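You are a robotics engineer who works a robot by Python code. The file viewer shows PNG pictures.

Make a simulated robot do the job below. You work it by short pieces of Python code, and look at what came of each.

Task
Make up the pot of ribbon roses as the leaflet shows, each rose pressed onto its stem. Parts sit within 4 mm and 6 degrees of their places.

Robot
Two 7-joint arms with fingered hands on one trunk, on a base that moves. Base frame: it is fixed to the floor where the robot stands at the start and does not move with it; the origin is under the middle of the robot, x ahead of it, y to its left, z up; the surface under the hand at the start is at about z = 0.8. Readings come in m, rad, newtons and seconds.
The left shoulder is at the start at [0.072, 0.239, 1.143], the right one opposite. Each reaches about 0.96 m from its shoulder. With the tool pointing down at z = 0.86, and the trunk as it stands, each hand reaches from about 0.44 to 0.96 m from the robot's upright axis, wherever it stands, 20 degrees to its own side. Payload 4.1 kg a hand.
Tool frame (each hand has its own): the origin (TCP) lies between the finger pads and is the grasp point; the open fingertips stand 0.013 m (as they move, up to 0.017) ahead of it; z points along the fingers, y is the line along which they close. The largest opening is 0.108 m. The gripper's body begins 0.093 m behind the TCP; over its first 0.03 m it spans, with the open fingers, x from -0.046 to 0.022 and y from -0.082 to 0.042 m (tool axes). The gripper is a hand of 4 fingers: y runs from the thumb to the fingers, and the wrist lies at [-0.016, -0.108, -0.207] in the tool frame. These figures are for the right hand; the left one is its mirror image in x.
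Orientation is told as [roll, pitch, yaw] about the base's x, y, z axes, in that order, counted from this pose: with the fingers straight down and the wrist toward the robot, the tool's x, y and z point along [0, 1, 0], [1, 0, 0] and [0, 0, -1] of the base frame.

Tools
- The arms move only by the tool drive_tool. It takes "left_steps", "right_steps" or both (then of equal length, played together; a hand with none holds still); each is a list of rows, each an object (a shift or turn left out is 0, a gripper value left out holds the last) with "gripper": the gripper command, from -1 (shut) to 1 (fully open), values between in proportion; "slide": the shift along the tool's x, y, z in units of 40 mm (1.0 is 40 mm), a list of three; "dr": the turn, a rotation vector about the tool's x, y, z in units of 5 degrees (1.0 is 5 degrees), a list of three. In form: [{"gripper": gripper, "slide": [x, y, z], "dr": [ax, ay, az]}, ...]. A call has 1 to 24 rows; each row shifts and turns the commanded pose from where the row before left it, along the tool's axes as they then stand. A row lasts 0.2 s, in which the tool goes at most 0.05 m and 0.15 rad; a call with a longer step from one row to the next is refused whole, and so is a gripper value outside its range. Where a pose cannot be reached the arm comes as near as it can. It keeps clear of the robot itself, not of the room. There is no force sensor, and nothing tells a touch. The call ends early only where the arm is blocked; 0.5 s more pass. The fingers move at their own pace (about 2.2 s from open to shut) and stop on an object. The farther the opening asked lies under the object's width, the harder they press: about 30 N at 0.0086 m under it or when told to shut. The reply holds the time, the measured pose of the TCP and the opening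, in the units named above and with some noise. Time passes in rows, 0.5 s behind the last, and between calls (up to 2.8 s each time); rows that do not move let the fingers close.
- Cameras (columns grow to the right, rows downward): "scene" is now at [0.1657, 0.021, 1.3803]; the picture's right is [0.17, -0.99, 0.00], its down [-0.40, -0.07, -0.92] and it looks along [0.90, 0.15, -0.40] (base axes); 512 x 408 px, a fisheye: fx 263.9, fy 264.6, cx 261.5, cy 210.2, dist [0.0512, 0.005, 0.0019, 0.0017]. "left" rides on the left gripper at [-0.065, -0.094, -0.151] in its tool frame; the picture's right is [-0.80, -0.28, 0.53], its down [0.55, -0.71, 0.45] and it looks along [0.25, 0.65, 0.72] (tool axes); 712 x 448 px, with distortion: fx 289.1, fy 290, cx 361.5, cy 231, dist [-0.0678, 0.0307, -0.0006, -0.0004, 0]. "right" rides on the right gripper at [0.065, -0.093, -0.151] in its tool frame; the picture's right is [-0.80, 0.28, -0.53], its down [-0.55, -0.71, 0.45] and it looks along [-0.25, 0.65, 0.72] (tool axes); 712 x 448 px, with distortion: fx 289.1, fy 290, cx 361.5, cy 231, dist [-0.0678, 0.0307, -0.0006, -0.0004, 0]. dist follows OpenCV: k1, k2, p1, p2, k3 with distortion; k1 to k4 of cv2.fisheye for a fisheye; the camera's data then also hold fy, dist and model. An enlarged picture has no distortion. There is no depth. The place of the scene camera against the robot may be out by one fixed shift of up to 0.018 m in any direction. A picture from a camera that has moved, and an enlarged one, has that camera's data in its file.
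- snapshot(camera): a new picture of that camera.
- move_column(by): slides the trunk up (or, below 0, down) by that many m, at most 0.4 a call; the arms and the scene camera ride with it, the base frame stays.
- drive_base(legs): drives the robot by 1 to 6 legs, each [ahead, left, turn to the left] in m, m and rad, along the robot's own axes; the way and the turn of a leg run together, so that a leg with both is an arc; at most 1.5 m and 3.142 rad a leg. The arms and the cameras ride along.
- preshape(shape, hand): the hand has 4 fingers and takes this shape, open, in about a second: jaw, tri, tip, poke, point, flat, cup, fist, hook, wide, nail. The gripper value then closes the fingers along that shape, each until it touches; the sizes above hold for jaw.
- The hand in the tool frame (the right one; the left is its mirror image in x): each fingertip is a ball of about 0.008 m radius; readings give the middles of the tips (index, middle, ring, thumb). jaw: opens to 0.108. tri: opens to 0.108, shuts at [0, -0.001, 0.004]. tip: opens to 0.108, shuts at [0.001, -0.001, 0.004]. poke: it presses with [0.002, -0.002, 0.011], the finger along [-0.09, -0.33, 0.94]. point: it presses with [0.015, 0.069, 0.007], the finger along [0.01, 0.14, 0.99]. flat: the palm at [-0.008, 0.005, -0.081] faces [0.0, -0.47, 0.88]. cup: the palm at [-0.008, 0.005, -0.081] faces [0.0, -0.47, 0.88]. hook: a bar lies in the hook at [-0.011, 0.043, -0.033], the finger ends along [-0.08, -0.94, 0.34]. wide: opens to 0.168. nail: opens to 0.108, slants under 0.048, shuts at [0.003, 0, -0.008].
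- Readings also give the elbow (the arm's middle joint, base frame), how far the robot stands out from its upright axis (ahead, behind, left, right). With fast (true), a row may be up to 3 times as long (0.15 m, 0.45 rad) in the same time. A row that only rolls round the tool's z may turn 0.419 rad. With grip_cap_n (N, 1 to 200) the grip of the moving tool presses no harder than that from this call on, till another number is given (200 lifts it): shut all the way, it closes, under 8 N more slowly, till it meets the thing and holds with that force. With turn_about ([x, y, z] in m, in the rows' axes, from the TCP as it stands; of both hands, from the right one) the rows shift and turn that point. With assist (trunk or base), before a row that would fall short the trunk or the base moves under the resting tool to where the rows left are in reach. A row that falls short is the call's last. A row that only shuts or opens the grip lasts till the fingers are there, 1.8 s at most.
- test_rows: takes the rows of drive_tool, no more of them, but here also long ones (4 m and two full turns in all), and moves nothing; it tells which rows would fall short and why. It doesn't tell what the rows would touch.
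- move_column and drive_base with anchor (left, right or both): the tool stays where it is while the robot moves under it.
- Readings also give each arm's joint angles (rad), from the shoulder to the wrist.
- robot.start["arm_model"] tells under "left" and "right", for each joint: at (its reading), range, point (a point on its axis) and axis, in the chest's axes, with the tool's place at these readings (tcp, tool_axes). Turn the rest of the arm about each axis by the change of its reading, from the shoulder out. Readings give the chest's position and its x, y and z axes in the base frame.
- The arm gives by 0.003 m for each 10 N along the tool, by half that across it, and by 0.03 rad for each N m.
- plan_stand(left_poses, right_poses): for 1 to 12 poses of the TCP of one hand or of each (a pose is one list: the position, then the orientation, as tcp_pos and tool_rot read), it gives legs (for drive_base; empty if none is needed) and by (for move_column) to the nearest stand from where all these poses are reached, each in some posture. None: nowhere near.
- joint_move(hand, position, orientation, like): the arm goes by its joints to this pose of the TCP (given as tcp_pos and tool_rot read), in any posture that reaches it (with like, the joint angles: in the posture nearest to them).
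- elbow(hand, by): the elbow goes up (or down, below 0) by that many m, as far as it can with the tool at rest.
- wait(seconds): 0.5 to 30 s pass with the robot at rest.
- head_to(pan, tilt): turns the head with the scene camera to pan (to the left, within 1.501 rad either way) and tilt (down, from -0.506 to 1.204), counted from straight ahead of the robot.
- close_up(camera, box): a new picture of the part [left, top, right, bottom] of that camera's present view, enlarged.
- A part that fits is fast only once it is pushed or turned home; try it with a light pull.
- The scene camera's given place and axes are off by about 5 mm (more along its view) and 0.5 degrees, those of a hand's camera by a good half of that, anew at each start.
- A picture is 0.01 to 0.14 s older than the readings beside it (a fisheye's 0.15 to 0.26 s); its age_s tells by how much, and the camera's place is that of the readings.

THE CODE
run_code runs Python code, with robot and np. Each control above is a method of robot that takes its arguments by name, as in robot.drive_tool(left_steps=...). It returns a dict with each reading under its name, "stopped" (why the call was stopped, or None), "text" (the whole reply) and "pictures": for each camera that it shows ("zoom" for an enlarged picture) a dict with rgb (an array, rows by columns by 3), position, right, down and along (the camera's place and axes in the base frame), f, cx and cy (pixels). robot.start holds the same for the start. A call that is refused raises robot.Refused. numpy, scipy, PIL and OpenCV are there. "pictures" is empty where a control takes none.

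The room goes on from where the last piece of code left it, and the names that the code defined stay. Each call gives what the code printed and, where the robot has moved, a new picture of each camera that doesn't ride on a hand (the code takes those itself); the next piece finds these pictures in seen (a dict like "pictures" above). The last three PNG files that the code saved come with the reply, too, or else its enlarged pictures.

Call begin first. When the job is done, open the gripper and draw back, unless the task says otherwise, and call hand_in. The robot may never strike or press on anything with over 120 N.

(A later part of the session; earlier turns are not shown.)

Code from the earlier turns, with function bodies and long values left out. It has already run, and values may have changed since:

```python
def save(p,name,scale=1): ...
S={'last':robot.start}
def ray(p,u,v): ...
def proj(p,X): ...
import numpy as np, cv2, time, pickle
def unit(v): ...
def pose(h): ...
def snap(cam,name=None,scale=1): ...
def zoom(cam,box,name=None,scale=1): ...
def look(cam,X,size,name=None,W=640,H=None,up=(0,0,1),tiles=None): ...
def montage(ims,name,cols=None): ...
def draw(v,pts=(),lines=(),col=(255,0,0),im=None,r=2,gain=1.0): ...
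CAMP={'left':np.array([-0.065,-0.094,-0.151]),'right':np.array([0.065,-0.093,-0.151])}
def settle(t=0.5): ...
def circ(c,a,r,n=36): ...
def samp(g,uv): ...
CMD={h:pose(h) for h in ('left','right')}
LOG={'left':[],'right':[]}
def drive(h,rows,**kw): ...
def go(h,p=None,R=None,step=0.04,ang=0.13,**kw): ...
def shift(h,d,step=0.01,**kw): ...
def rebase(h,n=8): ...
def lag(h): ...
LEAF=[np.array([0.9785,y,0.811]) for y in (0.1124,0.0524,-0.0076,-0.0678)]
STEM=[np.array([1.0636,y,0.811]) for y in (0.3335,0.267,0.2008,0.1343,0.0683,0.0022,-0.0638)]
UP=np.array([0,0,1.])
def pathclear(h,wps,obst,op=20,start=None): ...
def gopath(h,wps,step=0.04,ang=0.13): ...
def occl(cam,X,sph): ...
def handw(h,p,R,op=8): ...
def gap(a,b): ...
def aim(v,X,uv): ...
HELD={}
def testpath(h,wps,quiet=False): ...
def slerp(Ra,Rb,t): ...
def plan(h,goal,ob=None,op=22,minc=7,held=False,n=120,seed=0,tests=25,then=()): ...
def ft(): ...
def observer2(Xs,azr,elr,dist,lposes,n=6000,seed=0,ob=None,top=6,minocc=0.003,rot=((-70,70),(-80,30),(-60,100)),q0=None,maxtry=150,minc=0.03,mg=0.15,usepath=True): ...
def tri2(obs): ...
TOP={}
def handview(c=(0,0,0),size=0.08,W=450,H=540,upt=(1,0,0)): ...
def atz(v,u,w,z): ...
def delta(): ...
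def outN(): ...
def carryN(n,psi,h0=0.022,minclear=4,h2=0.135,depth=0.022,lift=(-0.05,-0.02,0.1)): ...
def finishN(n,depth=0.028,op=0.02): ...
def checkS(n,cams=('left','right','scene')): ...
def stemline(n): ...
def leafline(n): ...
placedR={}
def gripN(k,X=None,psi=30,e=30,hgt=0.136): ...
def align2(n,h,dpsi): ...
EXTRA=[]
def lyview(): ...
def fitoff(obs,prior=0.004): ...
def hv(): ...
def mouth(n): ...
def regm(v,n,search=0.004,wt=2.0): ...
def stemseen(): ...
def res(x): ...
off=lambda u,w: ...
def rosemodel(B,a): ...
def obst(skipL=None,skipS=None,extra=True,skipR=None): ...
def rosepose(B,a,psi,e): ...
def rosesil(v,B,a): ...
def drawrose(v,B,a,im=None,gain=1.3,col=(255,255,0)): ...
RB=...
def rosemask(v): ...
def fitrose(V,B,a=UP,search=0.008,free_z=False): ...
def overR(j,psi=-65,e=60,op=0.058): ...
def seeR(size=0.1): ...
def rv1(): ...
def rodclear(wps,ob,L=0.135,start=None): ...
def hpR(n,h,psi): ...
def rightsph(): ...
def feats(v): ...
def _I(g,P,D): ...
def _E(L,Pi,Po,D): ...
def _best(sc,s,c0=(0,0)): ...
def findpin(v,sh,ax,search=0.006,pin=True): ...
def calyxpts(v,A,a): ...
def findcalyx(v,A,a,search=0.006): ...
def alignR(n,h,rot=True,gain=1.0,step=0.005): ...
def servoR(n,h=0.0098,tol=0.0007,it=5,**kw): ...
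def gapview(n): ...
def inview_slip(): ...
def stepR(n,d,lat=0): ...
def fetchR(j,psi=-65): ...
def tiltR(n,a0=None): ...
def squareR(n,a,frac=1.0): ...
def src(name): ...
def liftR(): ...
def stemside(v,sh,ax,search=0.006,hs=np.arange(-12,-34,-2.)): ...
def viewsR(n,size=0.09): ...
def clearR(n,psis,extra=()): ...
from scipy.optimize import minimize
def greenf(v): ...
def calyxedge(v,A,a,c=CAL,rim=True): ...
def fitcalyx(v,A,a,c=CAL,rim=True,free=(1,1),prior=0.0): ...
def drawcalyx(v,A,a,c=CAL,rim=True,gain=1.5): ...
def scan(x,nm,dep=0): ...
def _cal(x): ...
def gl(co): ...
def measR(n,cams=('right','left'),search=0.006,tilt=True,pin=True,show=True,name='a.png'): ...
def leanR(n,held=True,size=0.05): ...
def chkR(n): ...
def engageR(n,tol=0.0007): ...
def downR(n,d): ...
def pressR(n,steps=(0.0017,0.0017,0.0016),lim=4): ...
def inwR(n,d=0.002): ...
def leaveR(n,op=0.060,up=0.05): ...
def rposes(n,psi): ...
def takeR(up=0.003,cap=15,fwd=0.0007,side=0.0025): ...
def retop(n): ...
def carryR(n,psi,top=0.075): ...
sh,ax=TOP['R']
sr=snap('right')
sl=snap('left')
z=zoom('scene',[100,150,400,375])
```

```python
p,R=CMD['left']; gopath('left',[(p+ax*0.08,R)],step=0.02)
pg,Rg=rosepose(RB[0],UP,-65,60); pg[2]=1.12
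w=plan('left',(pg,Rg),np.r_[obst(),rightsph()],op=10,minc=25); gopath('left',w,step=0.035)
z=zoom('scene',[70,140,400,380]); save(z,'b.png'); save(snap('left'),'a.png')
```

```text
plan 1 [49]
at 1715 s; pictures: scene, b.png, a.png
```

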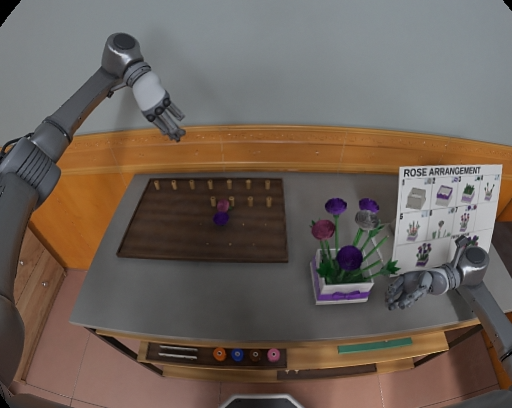

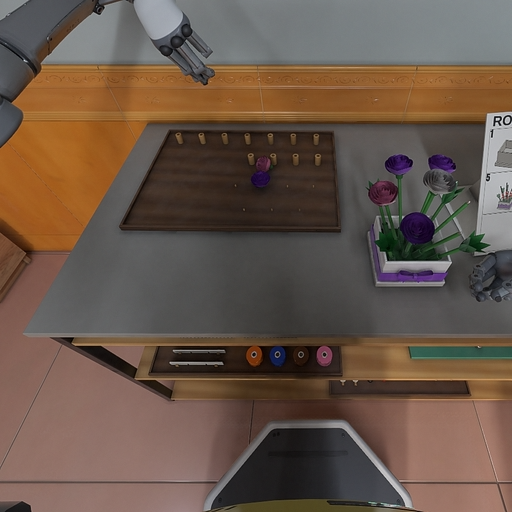

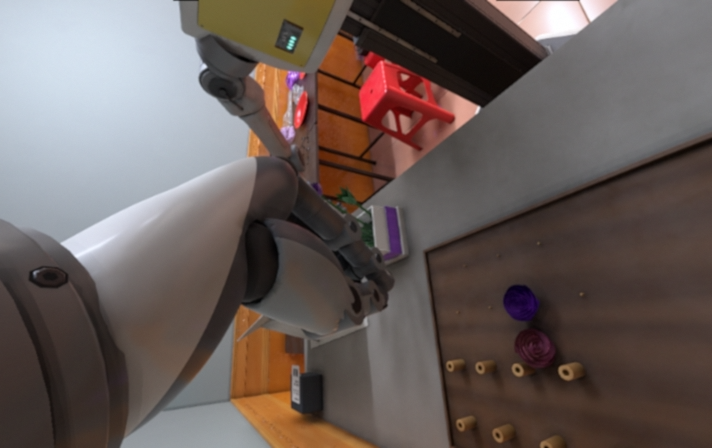

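```python
print(np.array(LEAF).round(3),np.array(STEM).round(3),RB[1])
sl=snap('left'); Xp=atz(sl,535,348,0.835); print(Xp)
v1_=look('left',Xp,0.14,W=640,H=640); v2_=look('scene',Xp,0.14,W=640,H=640); v3_=look('right',Xp,0.14,W=640,H=640)
montage([drawrose(v,RB[1],UP,gain=1.5) for v in (v1_,v2_,v3_)],'a.png')
```

```text
[[ 0.986  0.114  0.809]
 [ 0.985  0.054  0.809]
 [ 0.984 -0.006  0.809]
 [ 0.983 -0.065  0.809]] [[ 1.073  0.332  0.808]
 [ 1.072  0.266  0.808]
 [ 1.071  0.2    0.808]
 [ 1.07   0.135  0.808]
 [ 1.069  0.069  0.808]
 [ 1.068  0.004  0.808]
 [ 1.067 -0.062  0.808]] [0.9023 0.0803 0.8085]
[0.9635 0.0865 0.835 ]
at 1715 s; pictures: a.png
```

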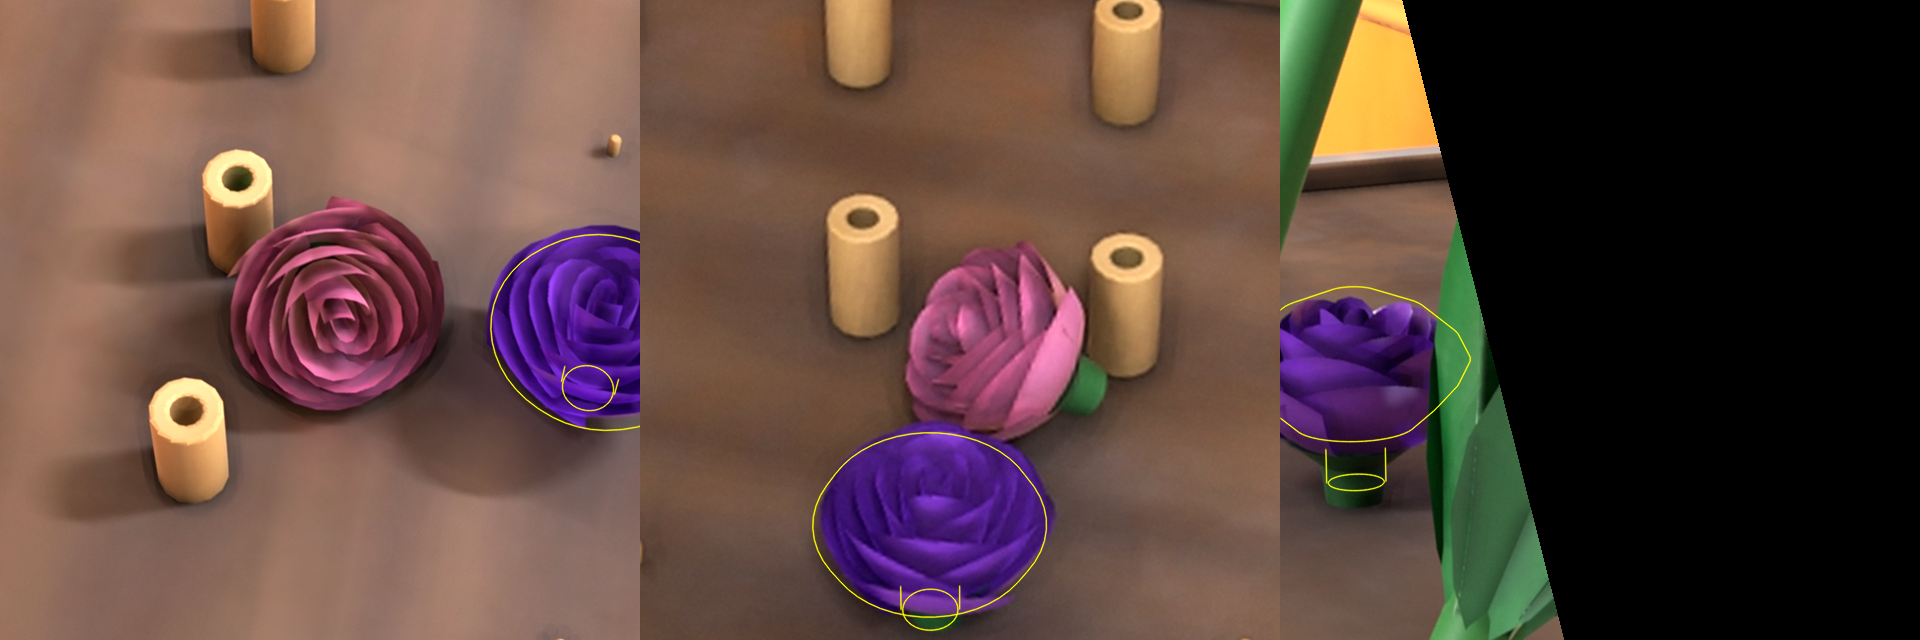

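```python
Tp,e=tri2([(v1_,342,322),(v2_,318,325)]); print(Tp,e)
Bp=atz(v2_,458,392,0.8085+0.0045); print(Bp,np.linalg.norm(Tp-Bp)); ap=unit(Tp-Bp); print(ap,np.degrees(np.arccos(ap[2])))
montage([drawrose(v,Bp,ap,gain=1.5) for v in (v1_,v2_)],'a.png')
_obst0=obst if 'EXTRA' not in globals() else _obst0
EXTRA=[rosemodel(Bp,ap)]
def obst(skipL=None,skipS=None,extra=True,skipR=None): return np.concatenate([_obst0(skipL,skipS,extra,skipR)]+EXTRA)
for psi in (-65,-45,-30,-15,0,15):
    pg,Rg=rosepose(RB[1],UP,psi,60); pg=pg+UP*0.002; ob=obst(skipR=1)
    print(psi,[round(gap(handw('left',pg+UP*h,Rg,58),ob)*1e3) for h in (0,0.02,0.04)],testpath('left',[(pg+UP*0.05,Rg),(pg,Rg)],quiet=True))
```

```text
[0.959  0.0867 0.8368] [0.9, 0.9]
[0.9695 0.0563 0.813 ] 0.0400129317537156
[-0.264   0.7588  0.5955] 53.45410735612167
Traceback (most recent call last):
  File "code323", line 4, in <module>
    _obst0=obst if 'EXTRA' not in globals() else _obst0
                                                 ^^^^^^
NameError: name '_obst0' is not defined
at 1715 s; pictures: a.png
```

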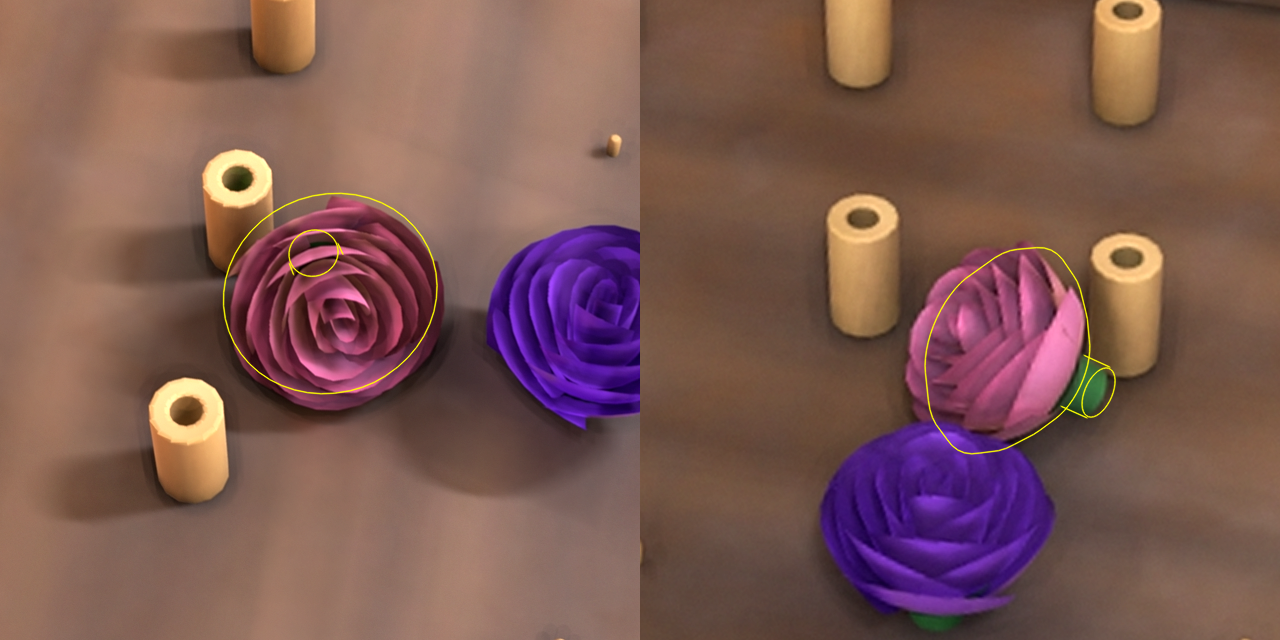

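```python
obst_base=obst
Bp=np.array([0.968,0.0585,0.813]); ap=unit(np.array([-0.22,0.77,0.6]))
XOB=[rosemodel(Bp,ap)]
def obst(skipL=None,skipS=None,extra=True,skipR=None): return np.concatenate([obst_base(skipL,skipS,extra,skipR)]+XOB)
for psi in (-65,-45,-30,-15,0,15):
    pg,Rg=rosepose(RB[1],UP,psi,60); pg=pg+UP*0.002; ob=obst(skipR=1)
    print(psi,[round(gap(handw('left',pg+UP*h,Rg,58),ob)*1e3) for h in (0,0.02,0.04)],testpath('left',[(pg+UP*0.05,Rg),(pg,Rg)],quiet=True))
```

```text
-65 [7, 19, 33] True
-45 [19, 28, 41] True
-30 [27, 36, 48] True
-15 [35, 43, 54] True
0 [32, 38, 49] True
15 [23, 30, 42] True
at 1715 s; pictures: scene
```

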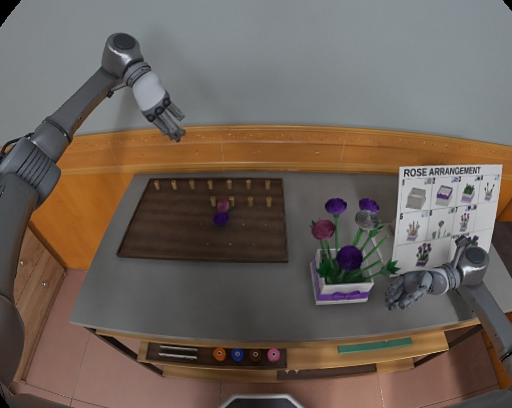

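```python
s2_,a2_=TOP['FR']
O=observer2([s2_+a2_*0.008,s2_+a2_*0.035,s2_-a2_*0.01],(108,122),(-5,12),(0.15,0.24),rposes('FR',20),n=100000,maxtry=3000,rot=((40,150),(-10,70),(-20,110)),mg=0.14,minocc=0.0,top=4)
O2=observer2([s2_+a2_*0.008,s2_+a2_*0.035,s2_-a2_*0.01],(44,47),(-5,10),(0.15,0.26),rposes('FR',10),n=100000,maxtry=3000,rot=((40,150),(-10,70),(-40,80)),mg=0.14,minocc=0.0,top=4)
for psi in (10,20,30,40):
    w=[]
    for h in (0.09,0.02,-0.006):
        pg,Rg=rosepose(s2_+a2_*h,a2_,psi,60); w.append((pg,Rg))
    print(psi,testpath('left',w))
```

```text
0 [ 0.5784 -0.3185  0.9177] [93. 63. 48.] az 112 el 10 D 0.15 occl 8 clear 31 left 62 [ 0.1   1.   -0.29  1.62 -1.16  1.71 -2.35]
1 [ 0.5802 -0.3231  0.9178] [92. 60. 51.] az 114 el 11 D 0.16 occl 8 clear 30 left 59 [ 0.13  0.98 -0.3   1.59 -1.16  1.75 -2.42]
2 [ 0.565  -0.3228  0.9245] [102.  58.  61.] az 110 el 8 D 0.16 occl 8 clear 37 left 61 [ 0.1   0.96 -0.3   1.58 -1.1   1.79 -2.45]
3 [ 0.5684 -0.3285  0.9121] [100.  54.  65.] az 113 el 4 D 0.16 occl 9 clear 30 left 56 [ 0.15  0.93 -0.34  1.5  -1.13  1.86 -2.58]
17832 {'clear': 206}
0 [ 0.5409 -0.2049  0.9448] [111.  30.  23.] az 46 el -1 D 0.15 occl 8 clear 49 left 46 [-0.44  0.52 -0.05  2.01 -1.13  1.12 -2.56]
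1 [ 0.5547 -0.2039  0.9324] [111.  33.  17.] az 44 el -4 D 0.15 occl 8 clear 45 left 50 [-0.47  0.49 -0.05  2.01 -1.18  1.03 -2.52]
2 [ 0.548  -0.2053  0.9427] [111.  27.  20.] az 45 el -2 D 0.16 occl 8 clear 44 left 51 [-0.45  0.48 -0.04  2.   -1.13  1.1  -2.62]
3 [ 0.555  -0.2189  0.9178] [101.  24.  16.] az 47 el -4 D 0.16 occl 8 clear 36 left 56 [-0.42  0.5  -0.01  1.95 -1.17  1.12 -2.74]
18902 {'clear': 7, 'path': 4}
left hand would fall short: row 6, 7, 8 (row 6: joint 5, 6, 7 at its end (1 is at the shoulder); short by 0.004 m and 0.017 rad; another posture of the arm reaches the last pose; with assist the robot looks for a place from which the rows are in reach)
left fi
10 False
left hand would fall short: row 6, 7, 8 (row 6: joint 6, 7 at its end (1 is at the shoulder); short by 0.051 m and 0.14 rad; another posture of the arm reaches the last pose; with assist the robot looks for a place from which the rows are in reach)
left finger
20 False
left hand would fall short: row 6, 7, 8 (row 6: joint 6, 7 at its end (1 is at the shoulder); short by 0.087 m and 0.279 rad; another posture of the arm reaches the last pose; with assist the robot looks for a place from which the rows are in reach)
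left finge
30 False
left hand would fall short: row 6 (row 6: the arm would meet the robot's body; short by 0.015 m and 0.052 rad; another posture of the arm reaches the last pose; with assist the robot looks for a place from which the rows are in reach)
left fingertips at the la
40 False
at 1715 s; pictures: scene
```

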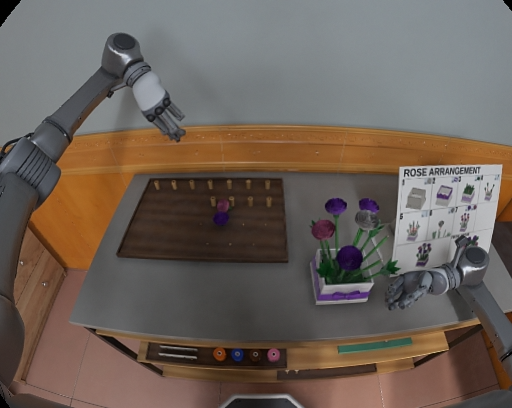

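```python
def losR(n,psis):
    sh,ax=TOP[n]; ob=obst(); ob=ob[np.linalg.norm(np.cross(ob[:,:3]-sh,ax),axis=1)>0.004]
    for psi in psis:
        w=[]
        for h in (0.09,0.02,-0.006): pg,Rg=rosepose(sh+ax*(h+0.003),ax,psi,60); w.append((pg,Rg))
        pg,Rg=rosepose(sh+ax*0.012,ax,psi,60); cam=pg+Rg@CAMP['left']; los=unit(sh-cam)
        print(psi,'az %.0f el %.0f'%(np.degrees(np.arctan2(los[1],los[0])),-np.degrees(np.arcsin(los[2]))),'occl',[round(occl(cam,sh+ax*h,ob)*1e3) for h in (-0.01,0.003,0.012)],testpath('left',w,quiet=True))
losR('FR',(-40,-30,-20,-10,0,5))
placedR['FR']=-1; losR('R',(0,10,18)); placedR.pop('FR')
```

```text
-40 az -57 el 43 occl [16, 23, 28] True
-30 az -48 el 40 occl [21, 26, 31] True
-20 az -39 el 37 occl [27, 31, 35] True
-10 az -31 el 34 occl [28, 34, 40] True
0 az -23 el 31 occl [27, 33, 39] True
5 az -18 el 29 occl [26, 33, 39] True
0 az -17 el 48 occl [9, 16, 21] True
10 az -7 el 45 occl [8, 15, 21] True
18 az 0 el 42 occl [11, 17, 22] True
at 1715 s; pictures: scene
```

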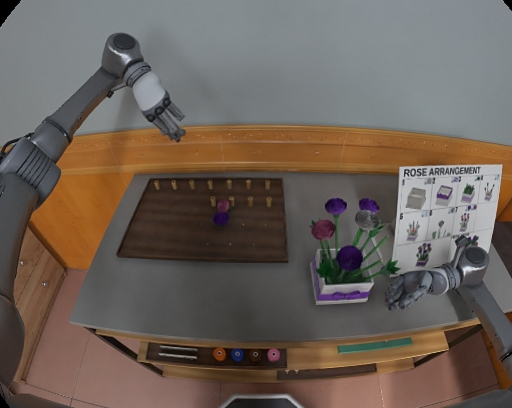

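```python
O=observer2([s2_+a2_*0.008,s2_+a2_*0.035,s2_-a2_*0.02],(44,47),(-5,5),(0.17,0.24),rposes('FR',-30),n=100000,maxtry=3000,rot=((40,150),(-10,70),(-40,80)),mg=0.14,minocc=0.0,top=3)
p,R,q=O[0]; gopath('right',[(p,R)],step=0.02,ang=0.1); rebase('right',1)
overR(1,-35)
sh,ax=TOP['FR']; v1_=look('left',Bp+ap*0.02,0.14,W=560,H=560)
montage([draw(look('right',sh+ax*0.01,0.11,W=560,H=560,up=ax),[sh],gain=1.3),drawrose(v1_,Bp,ap,gain=1.4)],'a.png')
```

```text
0 [ 0.5408 -0.2383  0.912 ] [93. 37.  6.] az 44 el 5 D 0.17 occl 7 clear 49 left 81 [-0.53  0.65  0.03  2.09 -1.31  0.99 -2.44]
1 [ 0.515  -0.2264  0.9247] [106.  48.  17.] az 44 el 3 D 0.17 occl 7 clear 51 left 81 [-0.55  0.7  -0.02  2.11 -1.24  1.04 -2.27]
2 [ 0.5493 -0.2465  0.9053] [93. 50. -6.] az 44 el 5 D 0.17 occl 7 clear 45 left 83 [-0.6   0.72  0.02  2.17 -1.45  0.82 -2.06]
16956 {'clear': 3}
clear [24, 28, 32, 44]
plan 1 [25]
at 1723 s; pictures: scene, a.png
```

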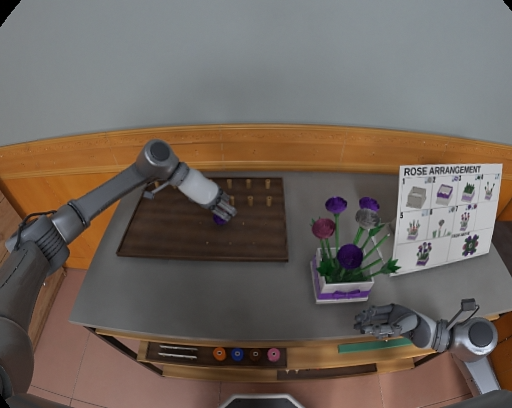

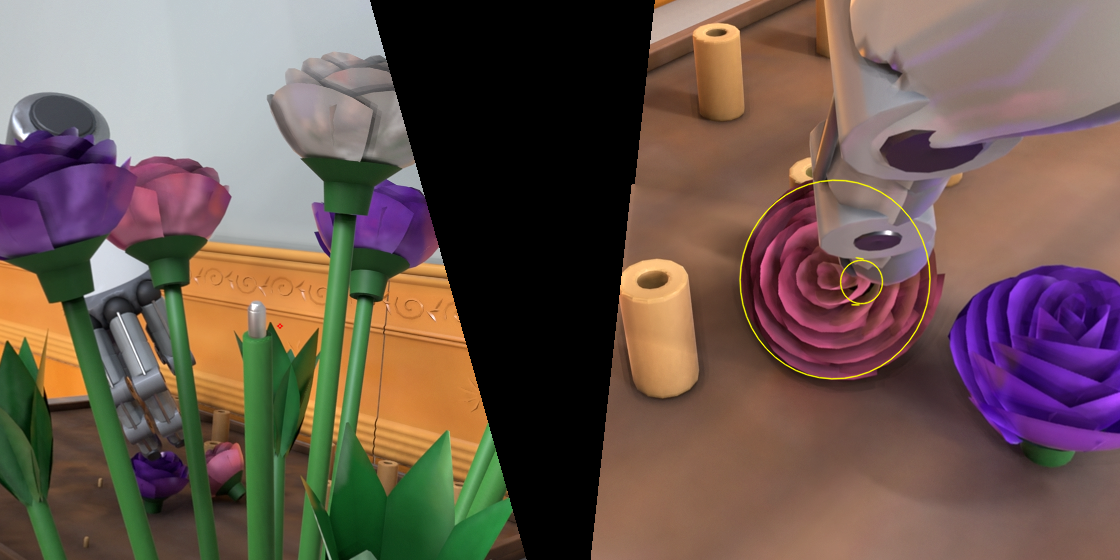

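```python
VP=[v1_]; takeR(up=0.002)
```

```text
outline [-1.8 -0.7  0. ] 0.56 socket [-0.5 -1.   0. ] 0.82
0.0404 0.0376 [[-10.2, 26.8, 4.0], [9.4, 26.0, 3.9], [2.1, -28.2, 3.4]]
tips above socket [23.0, 33.0, 29.5]
at 1727 s; pictures: scene, c.png
```

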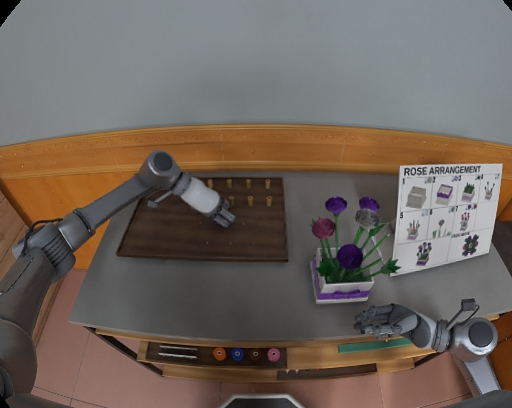

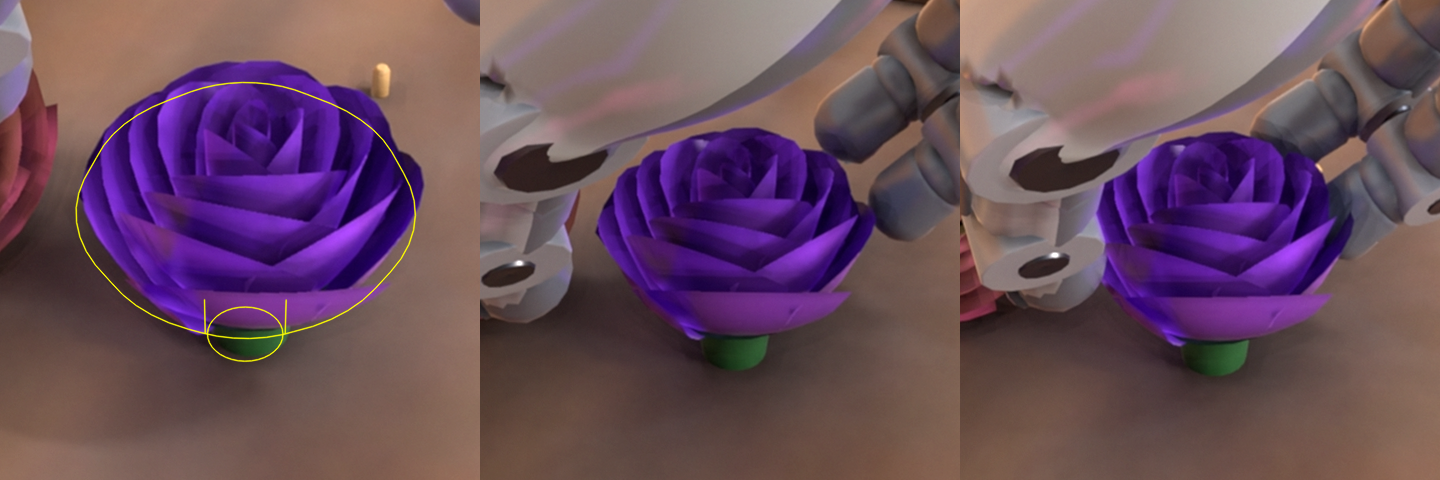

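```python
def creep(T=8,N=3):
    t0,a0=HELD['tip'],HELD['ax']; G=[]; ims=[]
    for i in range(N):
        if i: robot.wait(seconds=T/(N-1)); settle() if False else None
        v,p,R=handview(t0+a0*0.02,0.07,W=420,H=420,upt=a0); g=cv2.cvtColor(np.clip(v['rgb'],0,255).astype(np.uint8),cv2.COLOR_RGB2GRAY).astype(np.float32); G.append(g); ims.append(draw(v,[],gain=1.2))
    for g in G[1:]:
        out=[]
        for (y0,y1,x0,x1) in ((130,220,160,260),(230,300,140,280)):
            r=cv2.matchTemplate(g,G[0][y0:y1,x0:x1],cv2.TM_CCOEFF_NORMED); y,x=np.unravel_index(r.argmax(),r.shape); out.append((round((x-x0)/6,1),round((y-y0)/6,1),round(float(r.max()),2)))
        print('creep mm',out)
    drive('left',[{}]); print(S['last']['left_opening'],ft()); return ims
shift('left',[0,0,0.004],step=0.004); montage(creep(),'a.png')
```

```text
creep mm [(np.float64(-0.2), np.float64(-0.3), 0.99), (np.float64(0.0), np.float64(-0.3), 0.96)]
creep mm [(np.float64(-0.2), np.float64(-0.3), 0.99), (np.float64(-0.2), np.float64(-0.2), 0.96)]
0.038 [[-10.2, 26.8, 4.0], [9.6, 24.9, 5.4], [2.1, -28.2, 3.4]]
at 1737 s; pictures: scene, a.png
```

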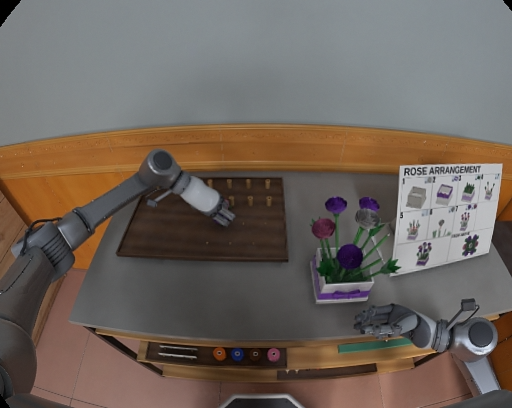

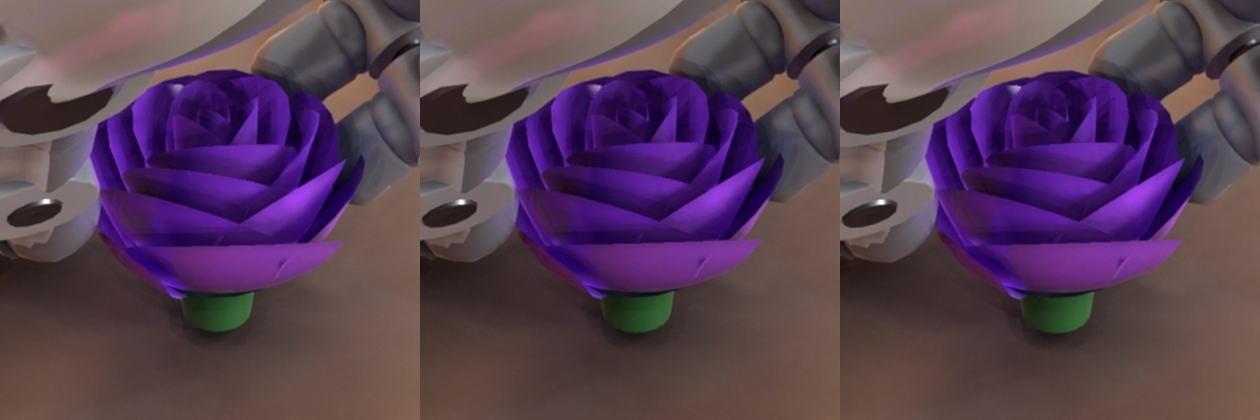

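```python
def held_ok(lim=0.0345):
    o=S['last']['left_opening']; print('open %.1f'%(o*1e3),end='; ')
    if o<lim: raise RuntimeError('grip is closing')
def carryR(n,psi,top=0.075,z=1.0):
    hi=hpR(n,top,psi); ob=np.r_[obst(),rightsph()]; pre,fin=hpR(n,0.02,psi),hpR(n,-0.005,psi)
    c=pathclear('left',[pre,fin],ob,42,start=hi); print('clear',c)
    if min(c)<8: raise RuntimeError('too close')
    shift('left',[0,0,max(0,z-CMD['left'][0][2])],step=0.02); held_ok()
    w=plan('left',hi,ob,op=42,minc=18,held=True,then=[pre,fin]); print('rose clear',rodclear(w,ob))
    for p1,R1 in w:
        p0,R0_=CMD['left']; k=int(np.ceil(np.linalg.norm(p1-p0)/0.15))
        for i in range(1,k+1): gopath('left',[(p0+(p1-p0)*i/k,slerp(R0_,R1,i/k))],step=0.02,ang=0.07); held_ok()
    rebase('left',1); go('left',*hpR(n,0.035,psi),step=0.02); rebase('left',2); go('left',*pre,step=0.01); held_ok(); print(ft())
liftR(); held_ok(); carryR('FR',-30,0.085,1.03); retop('FR'); sh,ax=TOP['FR']; V=measR('FR'); chkR('FR')
```

```text
[[-10.2, 26.8, 4.0], [9.6, 24.9, 5.4], [2.1, -28.2, 3.4]]
socket in hand [2.4 2.2]
open 37.7; clear [29, 18]
open 37.6; plan 2 [53, 28]
rose clear [59, 21]
open 38.1; open 38.1; open 38.0; open 37.7; open 37.4; [[-9.3, 26.5, 4.2], [9.9, 24.4, 5.1], [2.4, -28.9, 3.1]]
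left 3.10 [-1.3  1.6]
right 2.94 [-4.5  0.8]
moved [-1.3  3.6  0.3] [1.6, 1.6]
   right pin 3.08 [-1.3  1.6] socket 0.77 [-6.1  0.8] fit 0.66 lean side -9.5 away 1.9 | left pin 3.08 [-0.9 -0.6] socket 0.94 [3.7 3.6] 
socket above shoulder 20.0, sideways [-4.2 -0.6 -1.4] |4.46| tilt 10.9, miss [0.1, 0.1]
clear [25, 13, 14] True tip [-21.6  -0.2  24.3] [ 0.65  0.01 -0.76]
at 1753 s; pictures: scene, b.png, a.png
```

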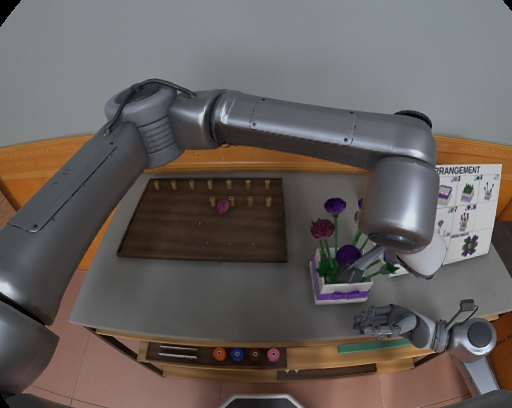

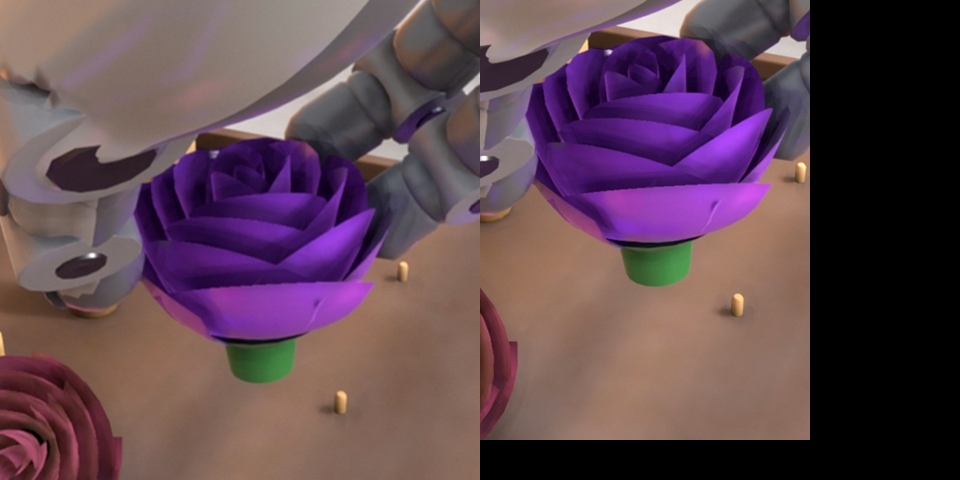

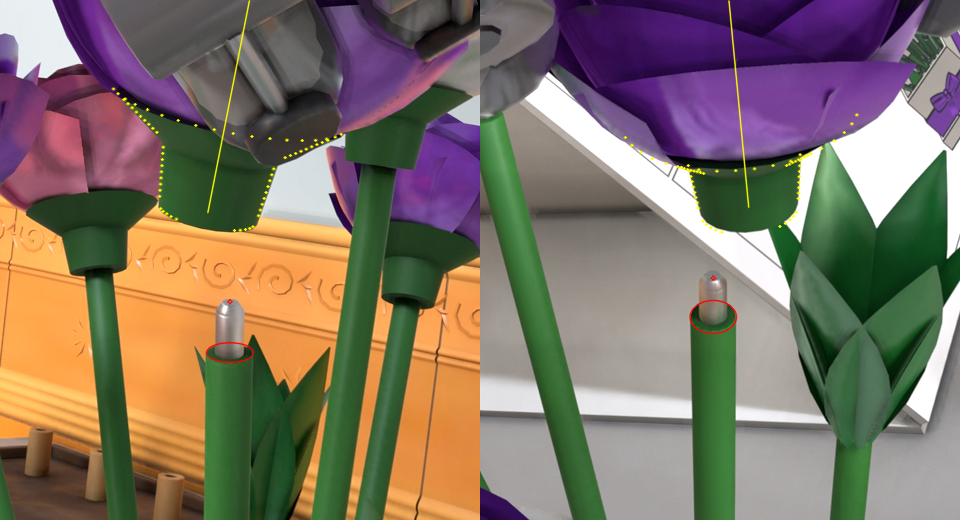

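```python
code='''
def edgevis(v,A,a):
    Q,N=calyxedge(v,A,a); el=-np.degrees(np.arcsin(unit(A+a*0.014-v['position'])@a)); ok=np.ones(len(Q),bool)
    if el>14: ok[18:36]=False; ok[46:50]=False; ok[-4:]=False; ok[7:9]=False; ok[16:18]=False
    return ok
def fitjoint(V,As,a):
    Gs=[greenf(v) for v in V]; e1=unit(np.cross(a,[1,0,0])); e2=np.cross(a,e1); OK=[edgevis(v,A,a) for v,A in zip(V,As)]
    def un(x):
        a2=unit(a+(e1*x[0]+e2*x[1])*np.radians(4)); return [A+(a-a2)*0.006+(v['right']*x[2+2*i]+v['down']*x[3+2*i])*1e-3 for i,(v,A) in enumerate(zip(V,As))],a2
    def f(x,es,each=False):
        A2,a2=un(x); q=[]
        for v,G,A,ok in zip(V,Gs,A2,OK):
            k=v['f']/np.linalg.norm(A-v['position']); Q,N=calyxedge(v,A,a2); Q,N=Q[ok],N[ok]; q.append(np.mean([np.maximum(samp(G,Q-N*e*k)-samp(G,Q+N*e*k),0).mean() for e in es]))
        return q if each else -np.mean(q)
    x=np.zeros(2+2*len(V))
    for es,s_ in (((0.0004,0.0008,0.0012),0.8),((0.00015,0.0003,0.0005),0.4),((0.00015,0.0003,0.0005),0.25)):
        x=minimize(f,x,args=(es,),method='Nelder-Mead',options=dict(initial_simplex=np.r_[[x],x+np.eye(len(x))*s_],xatol=0.02,fatol=1e-4)).x
    return (*un(x),f(x,es,True))
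def measR(n,cams=('right','left'),search=0.009,tilt=True,pin=True,show=True,name='a.png'):
    sh,ax=TOP[n]; p,R=pose('left'); A=p+R@HELD['tip']; a=R@HELD['ax']; V=[]; As=[]; info=[]
    for cm in cams:
        v=look(cm,sh+ax*0.011,0.06,W=480,H=520,up=ax); uv,q,d=findpin(v,sh,ax,search,pin); v=aim(v,sh,uv); cu,q2,d2,th,s=findcalyx(v,A,a,search+0.002)
        o,r_=ray(v,*cu); As.append(o+r_*((A-o)@v['along'])/(r_@v['along'])); V.append(v); info.append('%s pin %.2f %s socket %.2f %s'%(cm,q,d.round(1),q2,d2.round(1)))
    if tilt:
        As,a,q=fitjoint(V,As,a); info.append('fit %s lean '%np.round(q,2)+str([round(float(np.degrees(a@unit(np.cross(ax,v['along'])))),1) for v in V]))
    A,e=tri2([(v,*proj(v,X)[0]) for v,X in zip(V,As)]); h=(A-sh)@ax; lat=A-sh-h*ax; ang=np.degrees(np.linalg.norm(np.cross(a,ax)))
    print('  ',' | '.join(info)); print('socket above shoulder %.1f, sideways'%(h*1e3),(lat*1e3).round(1),'|%.2f| tilt %.1f, miss'%(np.linalg.norm(lat)*1e3,ang),e)
    HELD.update(tip=R.T@(A-p),ax=R.T@a,w=(A,a),h=h,lat=lat,ang=ang)
    HELD['ims']=[draw(v,[sh+ax*0.007],[circ(sh,ax,0.003)],im=drawcalyx(v,A,a,gain=1.4)) for v in V]
    if show: montage(HELD['ims'],name)
    return V
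'''
open('lib18.py','a').write(code); exec(code)
measR('FR',show=False); chkR('FR')
alignR('FR',0.014); measR('FR'); chkR('FR'); held_ok()
```

```text
right pin 3.08 [-1.3  1.6] socket 0.76 [0.1 0.2] | left pin 3.08 [-0.9 -0.6] socket 0.94 [-0.1 -0.2] | fit [0.67 0.84] lean [-11.5, 4.4]
socket above shoulder 20.3, sideways [-4.2 -0.7 -1.4] |4.48| tilt 11.5, miss [0.2, 0.2]
clear [23, 12, 12] True tip [-21.5  -0.1  24.1] [ 0.65  0.03 -0.76]
   right pin 3.08 [-1.1  1.7] socket 0.78 [0.3 0.3] | left pin 3.37 [-0.2 -1.9] socket 1.00 [-0.3  0.1] | fit [0.91 0.79] lean [-0.6, 2.0]
socket above shoulder 14.4, sideways [ 0.1 -0.7 -0.1] |0.68| tilt 2.0, miss [0.1, 0.1]
clear [23, 12, 12] True tip [-21.5  -0.2  24.3] [ 0.66 -0.   -0.75]
open 36.2;
at 1755 s; pictures: scene, a.png
```

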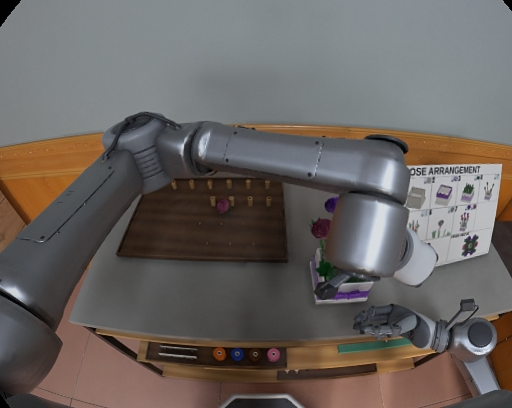

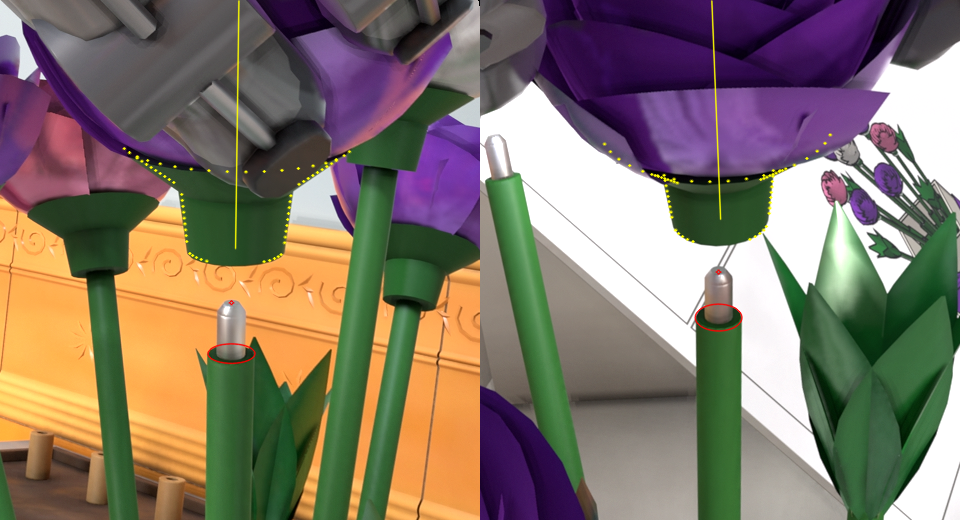

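```python
ok=servoR('FR',h=0.0086,tol=0.0006,it=6); print(ok); held_ok(); ims=[i[100:500,60:420] for i in HELD['ims']]
if ok:
    shift('left',-ax*(HELD['h']-0.0058),step=0.002); measR('FR',show=False,tilt=False); print(lag('left')@ax); ims+=[i[100:500,60:420] for i in HELD['ims']]
montage(ims,'a.png')
```

```text
right pin 3.09 [-1.3  1.9] socket 0.67 [ 0.6 -0.3] | left pin 3.21 [-0.2 -0.2] socket 1.00 [-1.1  0.1] | fit [0.85 0.76] lean [0.6, 0.2]
socket above shoulder 8.6, sideways [ 1.2 -0.6  0.3] |1.35| tilt 0.8, miss [0.0, 0.0]
   right pin 2.99 [-1.3  1.9] socket 0.68 [0.1 0. ] | left pin 3.01 [-0.1 -0. ] socket 0.99 [ 1.2 -0.9] | fit [0.87 0.76] lean [0.5, 0.2]
socket above shoulder 8.0, sideways [0.1 0.3 0.1] |0.37| tilt 0.7, miss [0.1, 0.1]
True
open 36.6;    right pin 2.72 [-2.2  1.7] socket 0.64 [0.1 1.4] | left pin 2.58 [0.3 0.6] socket 0.99 [0.3 1. ]
socket above shoulder 6.2, sideways [-0.3  0.1 -0.1] |0.36| tilt 0.7, miss [0.0, 0.0]
1.1779042618303757
at 1758 s; pictures: scene, a.png
```

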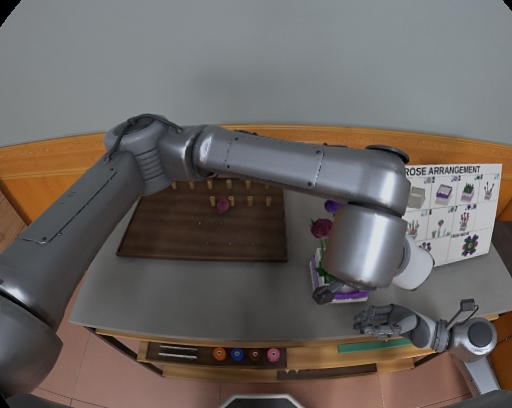

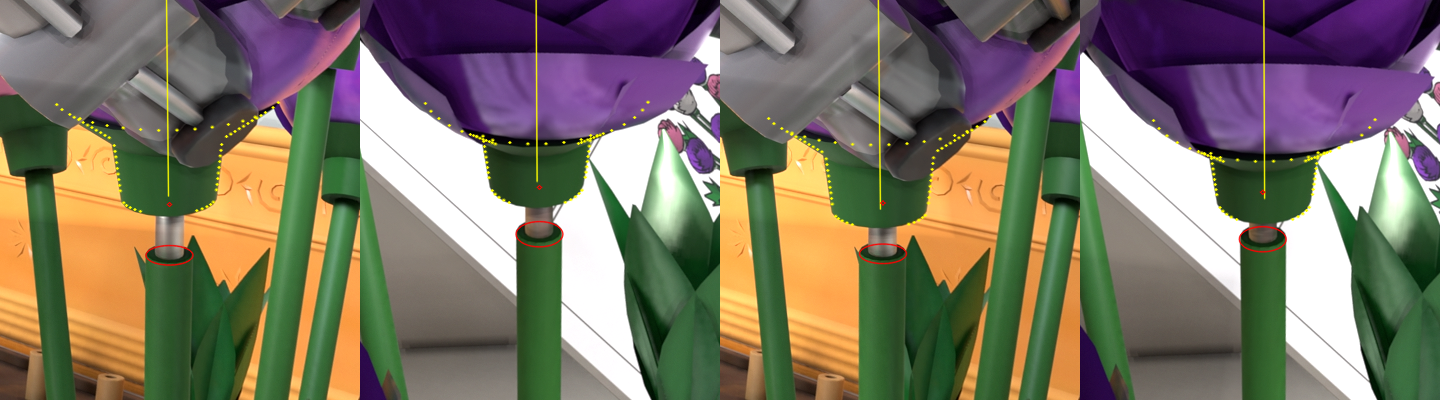

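```python
code='''
def leanR(n,held=True,size=0.05,h0=None):
    sh,ax=TOP[n]; p,R=pose('left'); a=R@HELD['ax'] if held else ax; h0=(HELD.get('h',0.001) if held else 0) if h0 is None else h0; V=[]; As=[]; sl=[]
    for cm in ('right','left'):
        v=look(cm,sh,size,W=330,H=460,up=ax); o1,s,q1=stemside(v,sh,ax,0.005,hs=np.arange(-5,-13,-1.)); o2,s,q2=stemside(v,sh+s*o1,ax,0.0015,hs=np.arange(-24,-32,-1.)); sl.append(np.degrees(-o2/0.019))
        v=aim(v,sh,proj(v,sh+s*o1)[0]); X=sh+ax*h0; cu,q,dd,th,s=findcalyx(v,X,a,0.004); o,r_=ray(v,*cu); As.append(o+r_*((X-o)@v['along'])/(r_@v['along'])); V.append(v)
    As,a,q=fitjoint(V,As,a); Sx=[unit(np.cross(ax,v['along'])) for v in V]; hs=[float((X-sh)@ax/(1-(ax@v['along'])**2)) for X,v in zip(As,V)]
    print('%s: socket at'%n,(np.array(hs)*1e3).round(1),'off',[round(float((X-sh)@s*1e3),1) for X,s in zip(As,Sx)],'lean',[round(float(np.degrees(a@s)),1) for s in Sx],'stem',np.round(sl,1),'fit',np.round(q,2))
    if held: HELD['h']=hs[0]
    return a,np.concatenate([drawcalyx(v,X,a,gain=1.4) for v,X in zip(V,As)],0)
def downR(n,d):
    sh,ax=TOP[n]; shift('left',-ax*d,step=0.002); print('down %.1f lag %.1f open %.1f |'%(d*1e3,lag('left')@ax,S['last']['left_opening']*1e3),end=' '); a,im=leanR(n,h0=max(0,HELD['h']-d)); HELD['ax']=pose('left')[1].T@a
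    return np.degrees(np.arccos(min(1,a@ax))),im
'''
open('lib18.py','a').write(code); exec(code)
ims=[downR('FR',0.003)[1]]; inwR('FR',0.0015); ims+=[downR('FR',0.003)[1]]; montage(ims,'a.png')
```

```text
down 3.0 lag 0.8 open 36.1 | FR: socket at [2.6 6.3] off [0.4, -0.3] lean [0.1, -0.1] stem [-1.8 -0. ] fit [0.69 0.69]
down 3.0 lag 0.5 open 36.2 | FR: socket at [-1.   0.9] off [0.0, 0.3] lean [-0.3, -0.3] stem [-2.1  0.3] fit [0.59 0.74]
at 1760 s; pictures: scene, a.png
```

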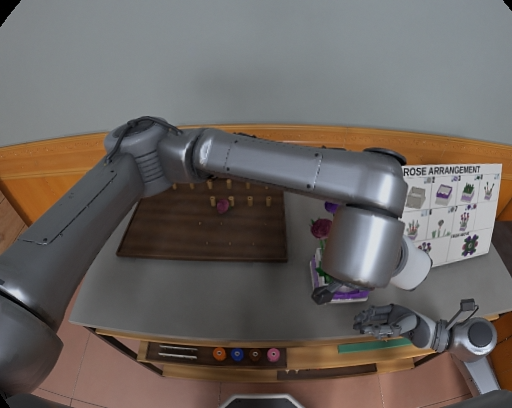

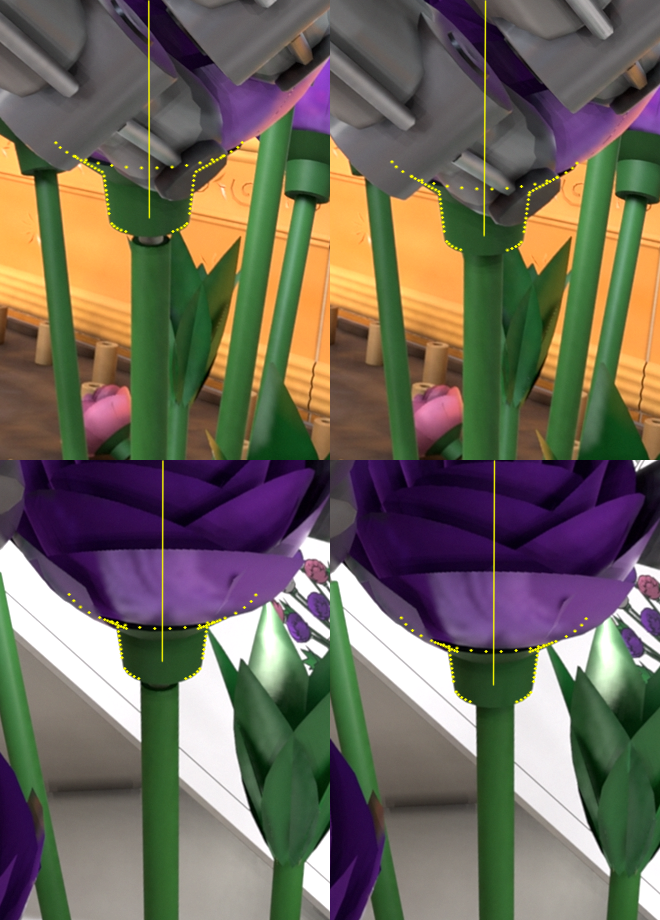

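```python
ims=pressR('FR',(0.002,0.0018,0.0016)); montage(ims,'a.png')
```

```text
down 2.0 lag 2.8 open 37.4 | FR: socket at [-1.3  0.1] off [0.1, 0.1] lean [-0.4, -0.6] stem [-1.5 -0. ] fit [0.54 0.73]
down 1.8 lag 4.1 open 37.6 | FR: socket at [-1.5 -0.5] off [0.2, 0.1] lean [-0.2, -0.9] stem [-1.5 -0. ] fit [0.51 0.74]
down 1.6 lag 4.6 open 37.5 | FR: socket at [-1.5 -1.6] off [0.1, 0.1] lean [0.0, -1.2] stem [-1.5 -0. ] fit [0.49 0.74]
at 1762 s; pictures: scene, a.png
```

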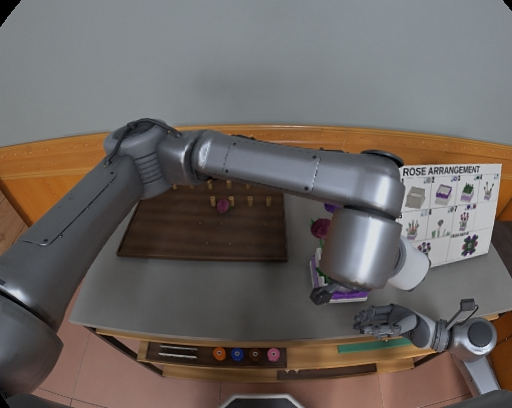

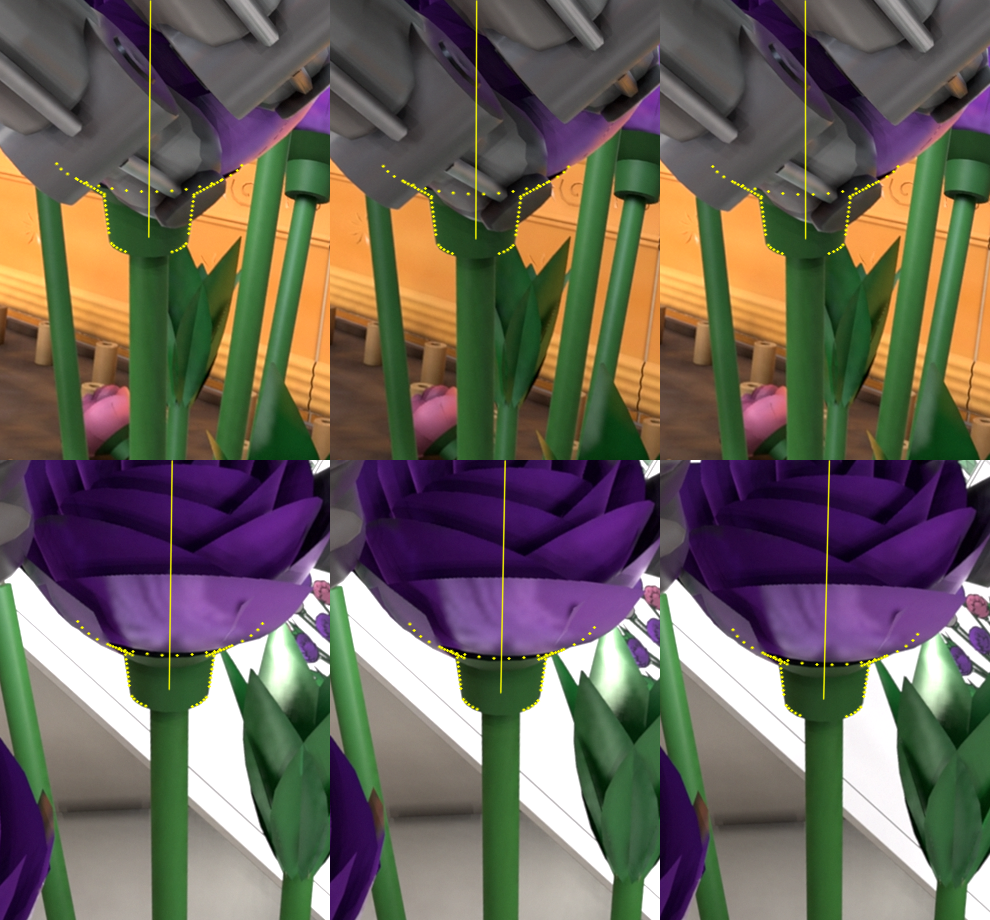

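```python
HELD['h']=0; ims=[downR('FR',-0.0045)[1]]; HELD['h']=0; ims+=[downR('FR',-0.004)[1]]; montage(ims,'a.png')
```

```text
down -4.5 lag 2.4 open 37.3 | FR: socket at [-0.1  1.5] off [0.0, 0.1] lean [0.4, -0.7] stem [-1.2 -0.3] fit [0.5  0.71]
down -4.0 lag 0.4 open 37.3 | FR: socket at [2.5 2.7] off [0.2, 0.1] lean [-0.2, -0.6] stem [-1.2 -0. ] fit [0.63 0.74]
at 1764 s; pictures: scene, a.png
```

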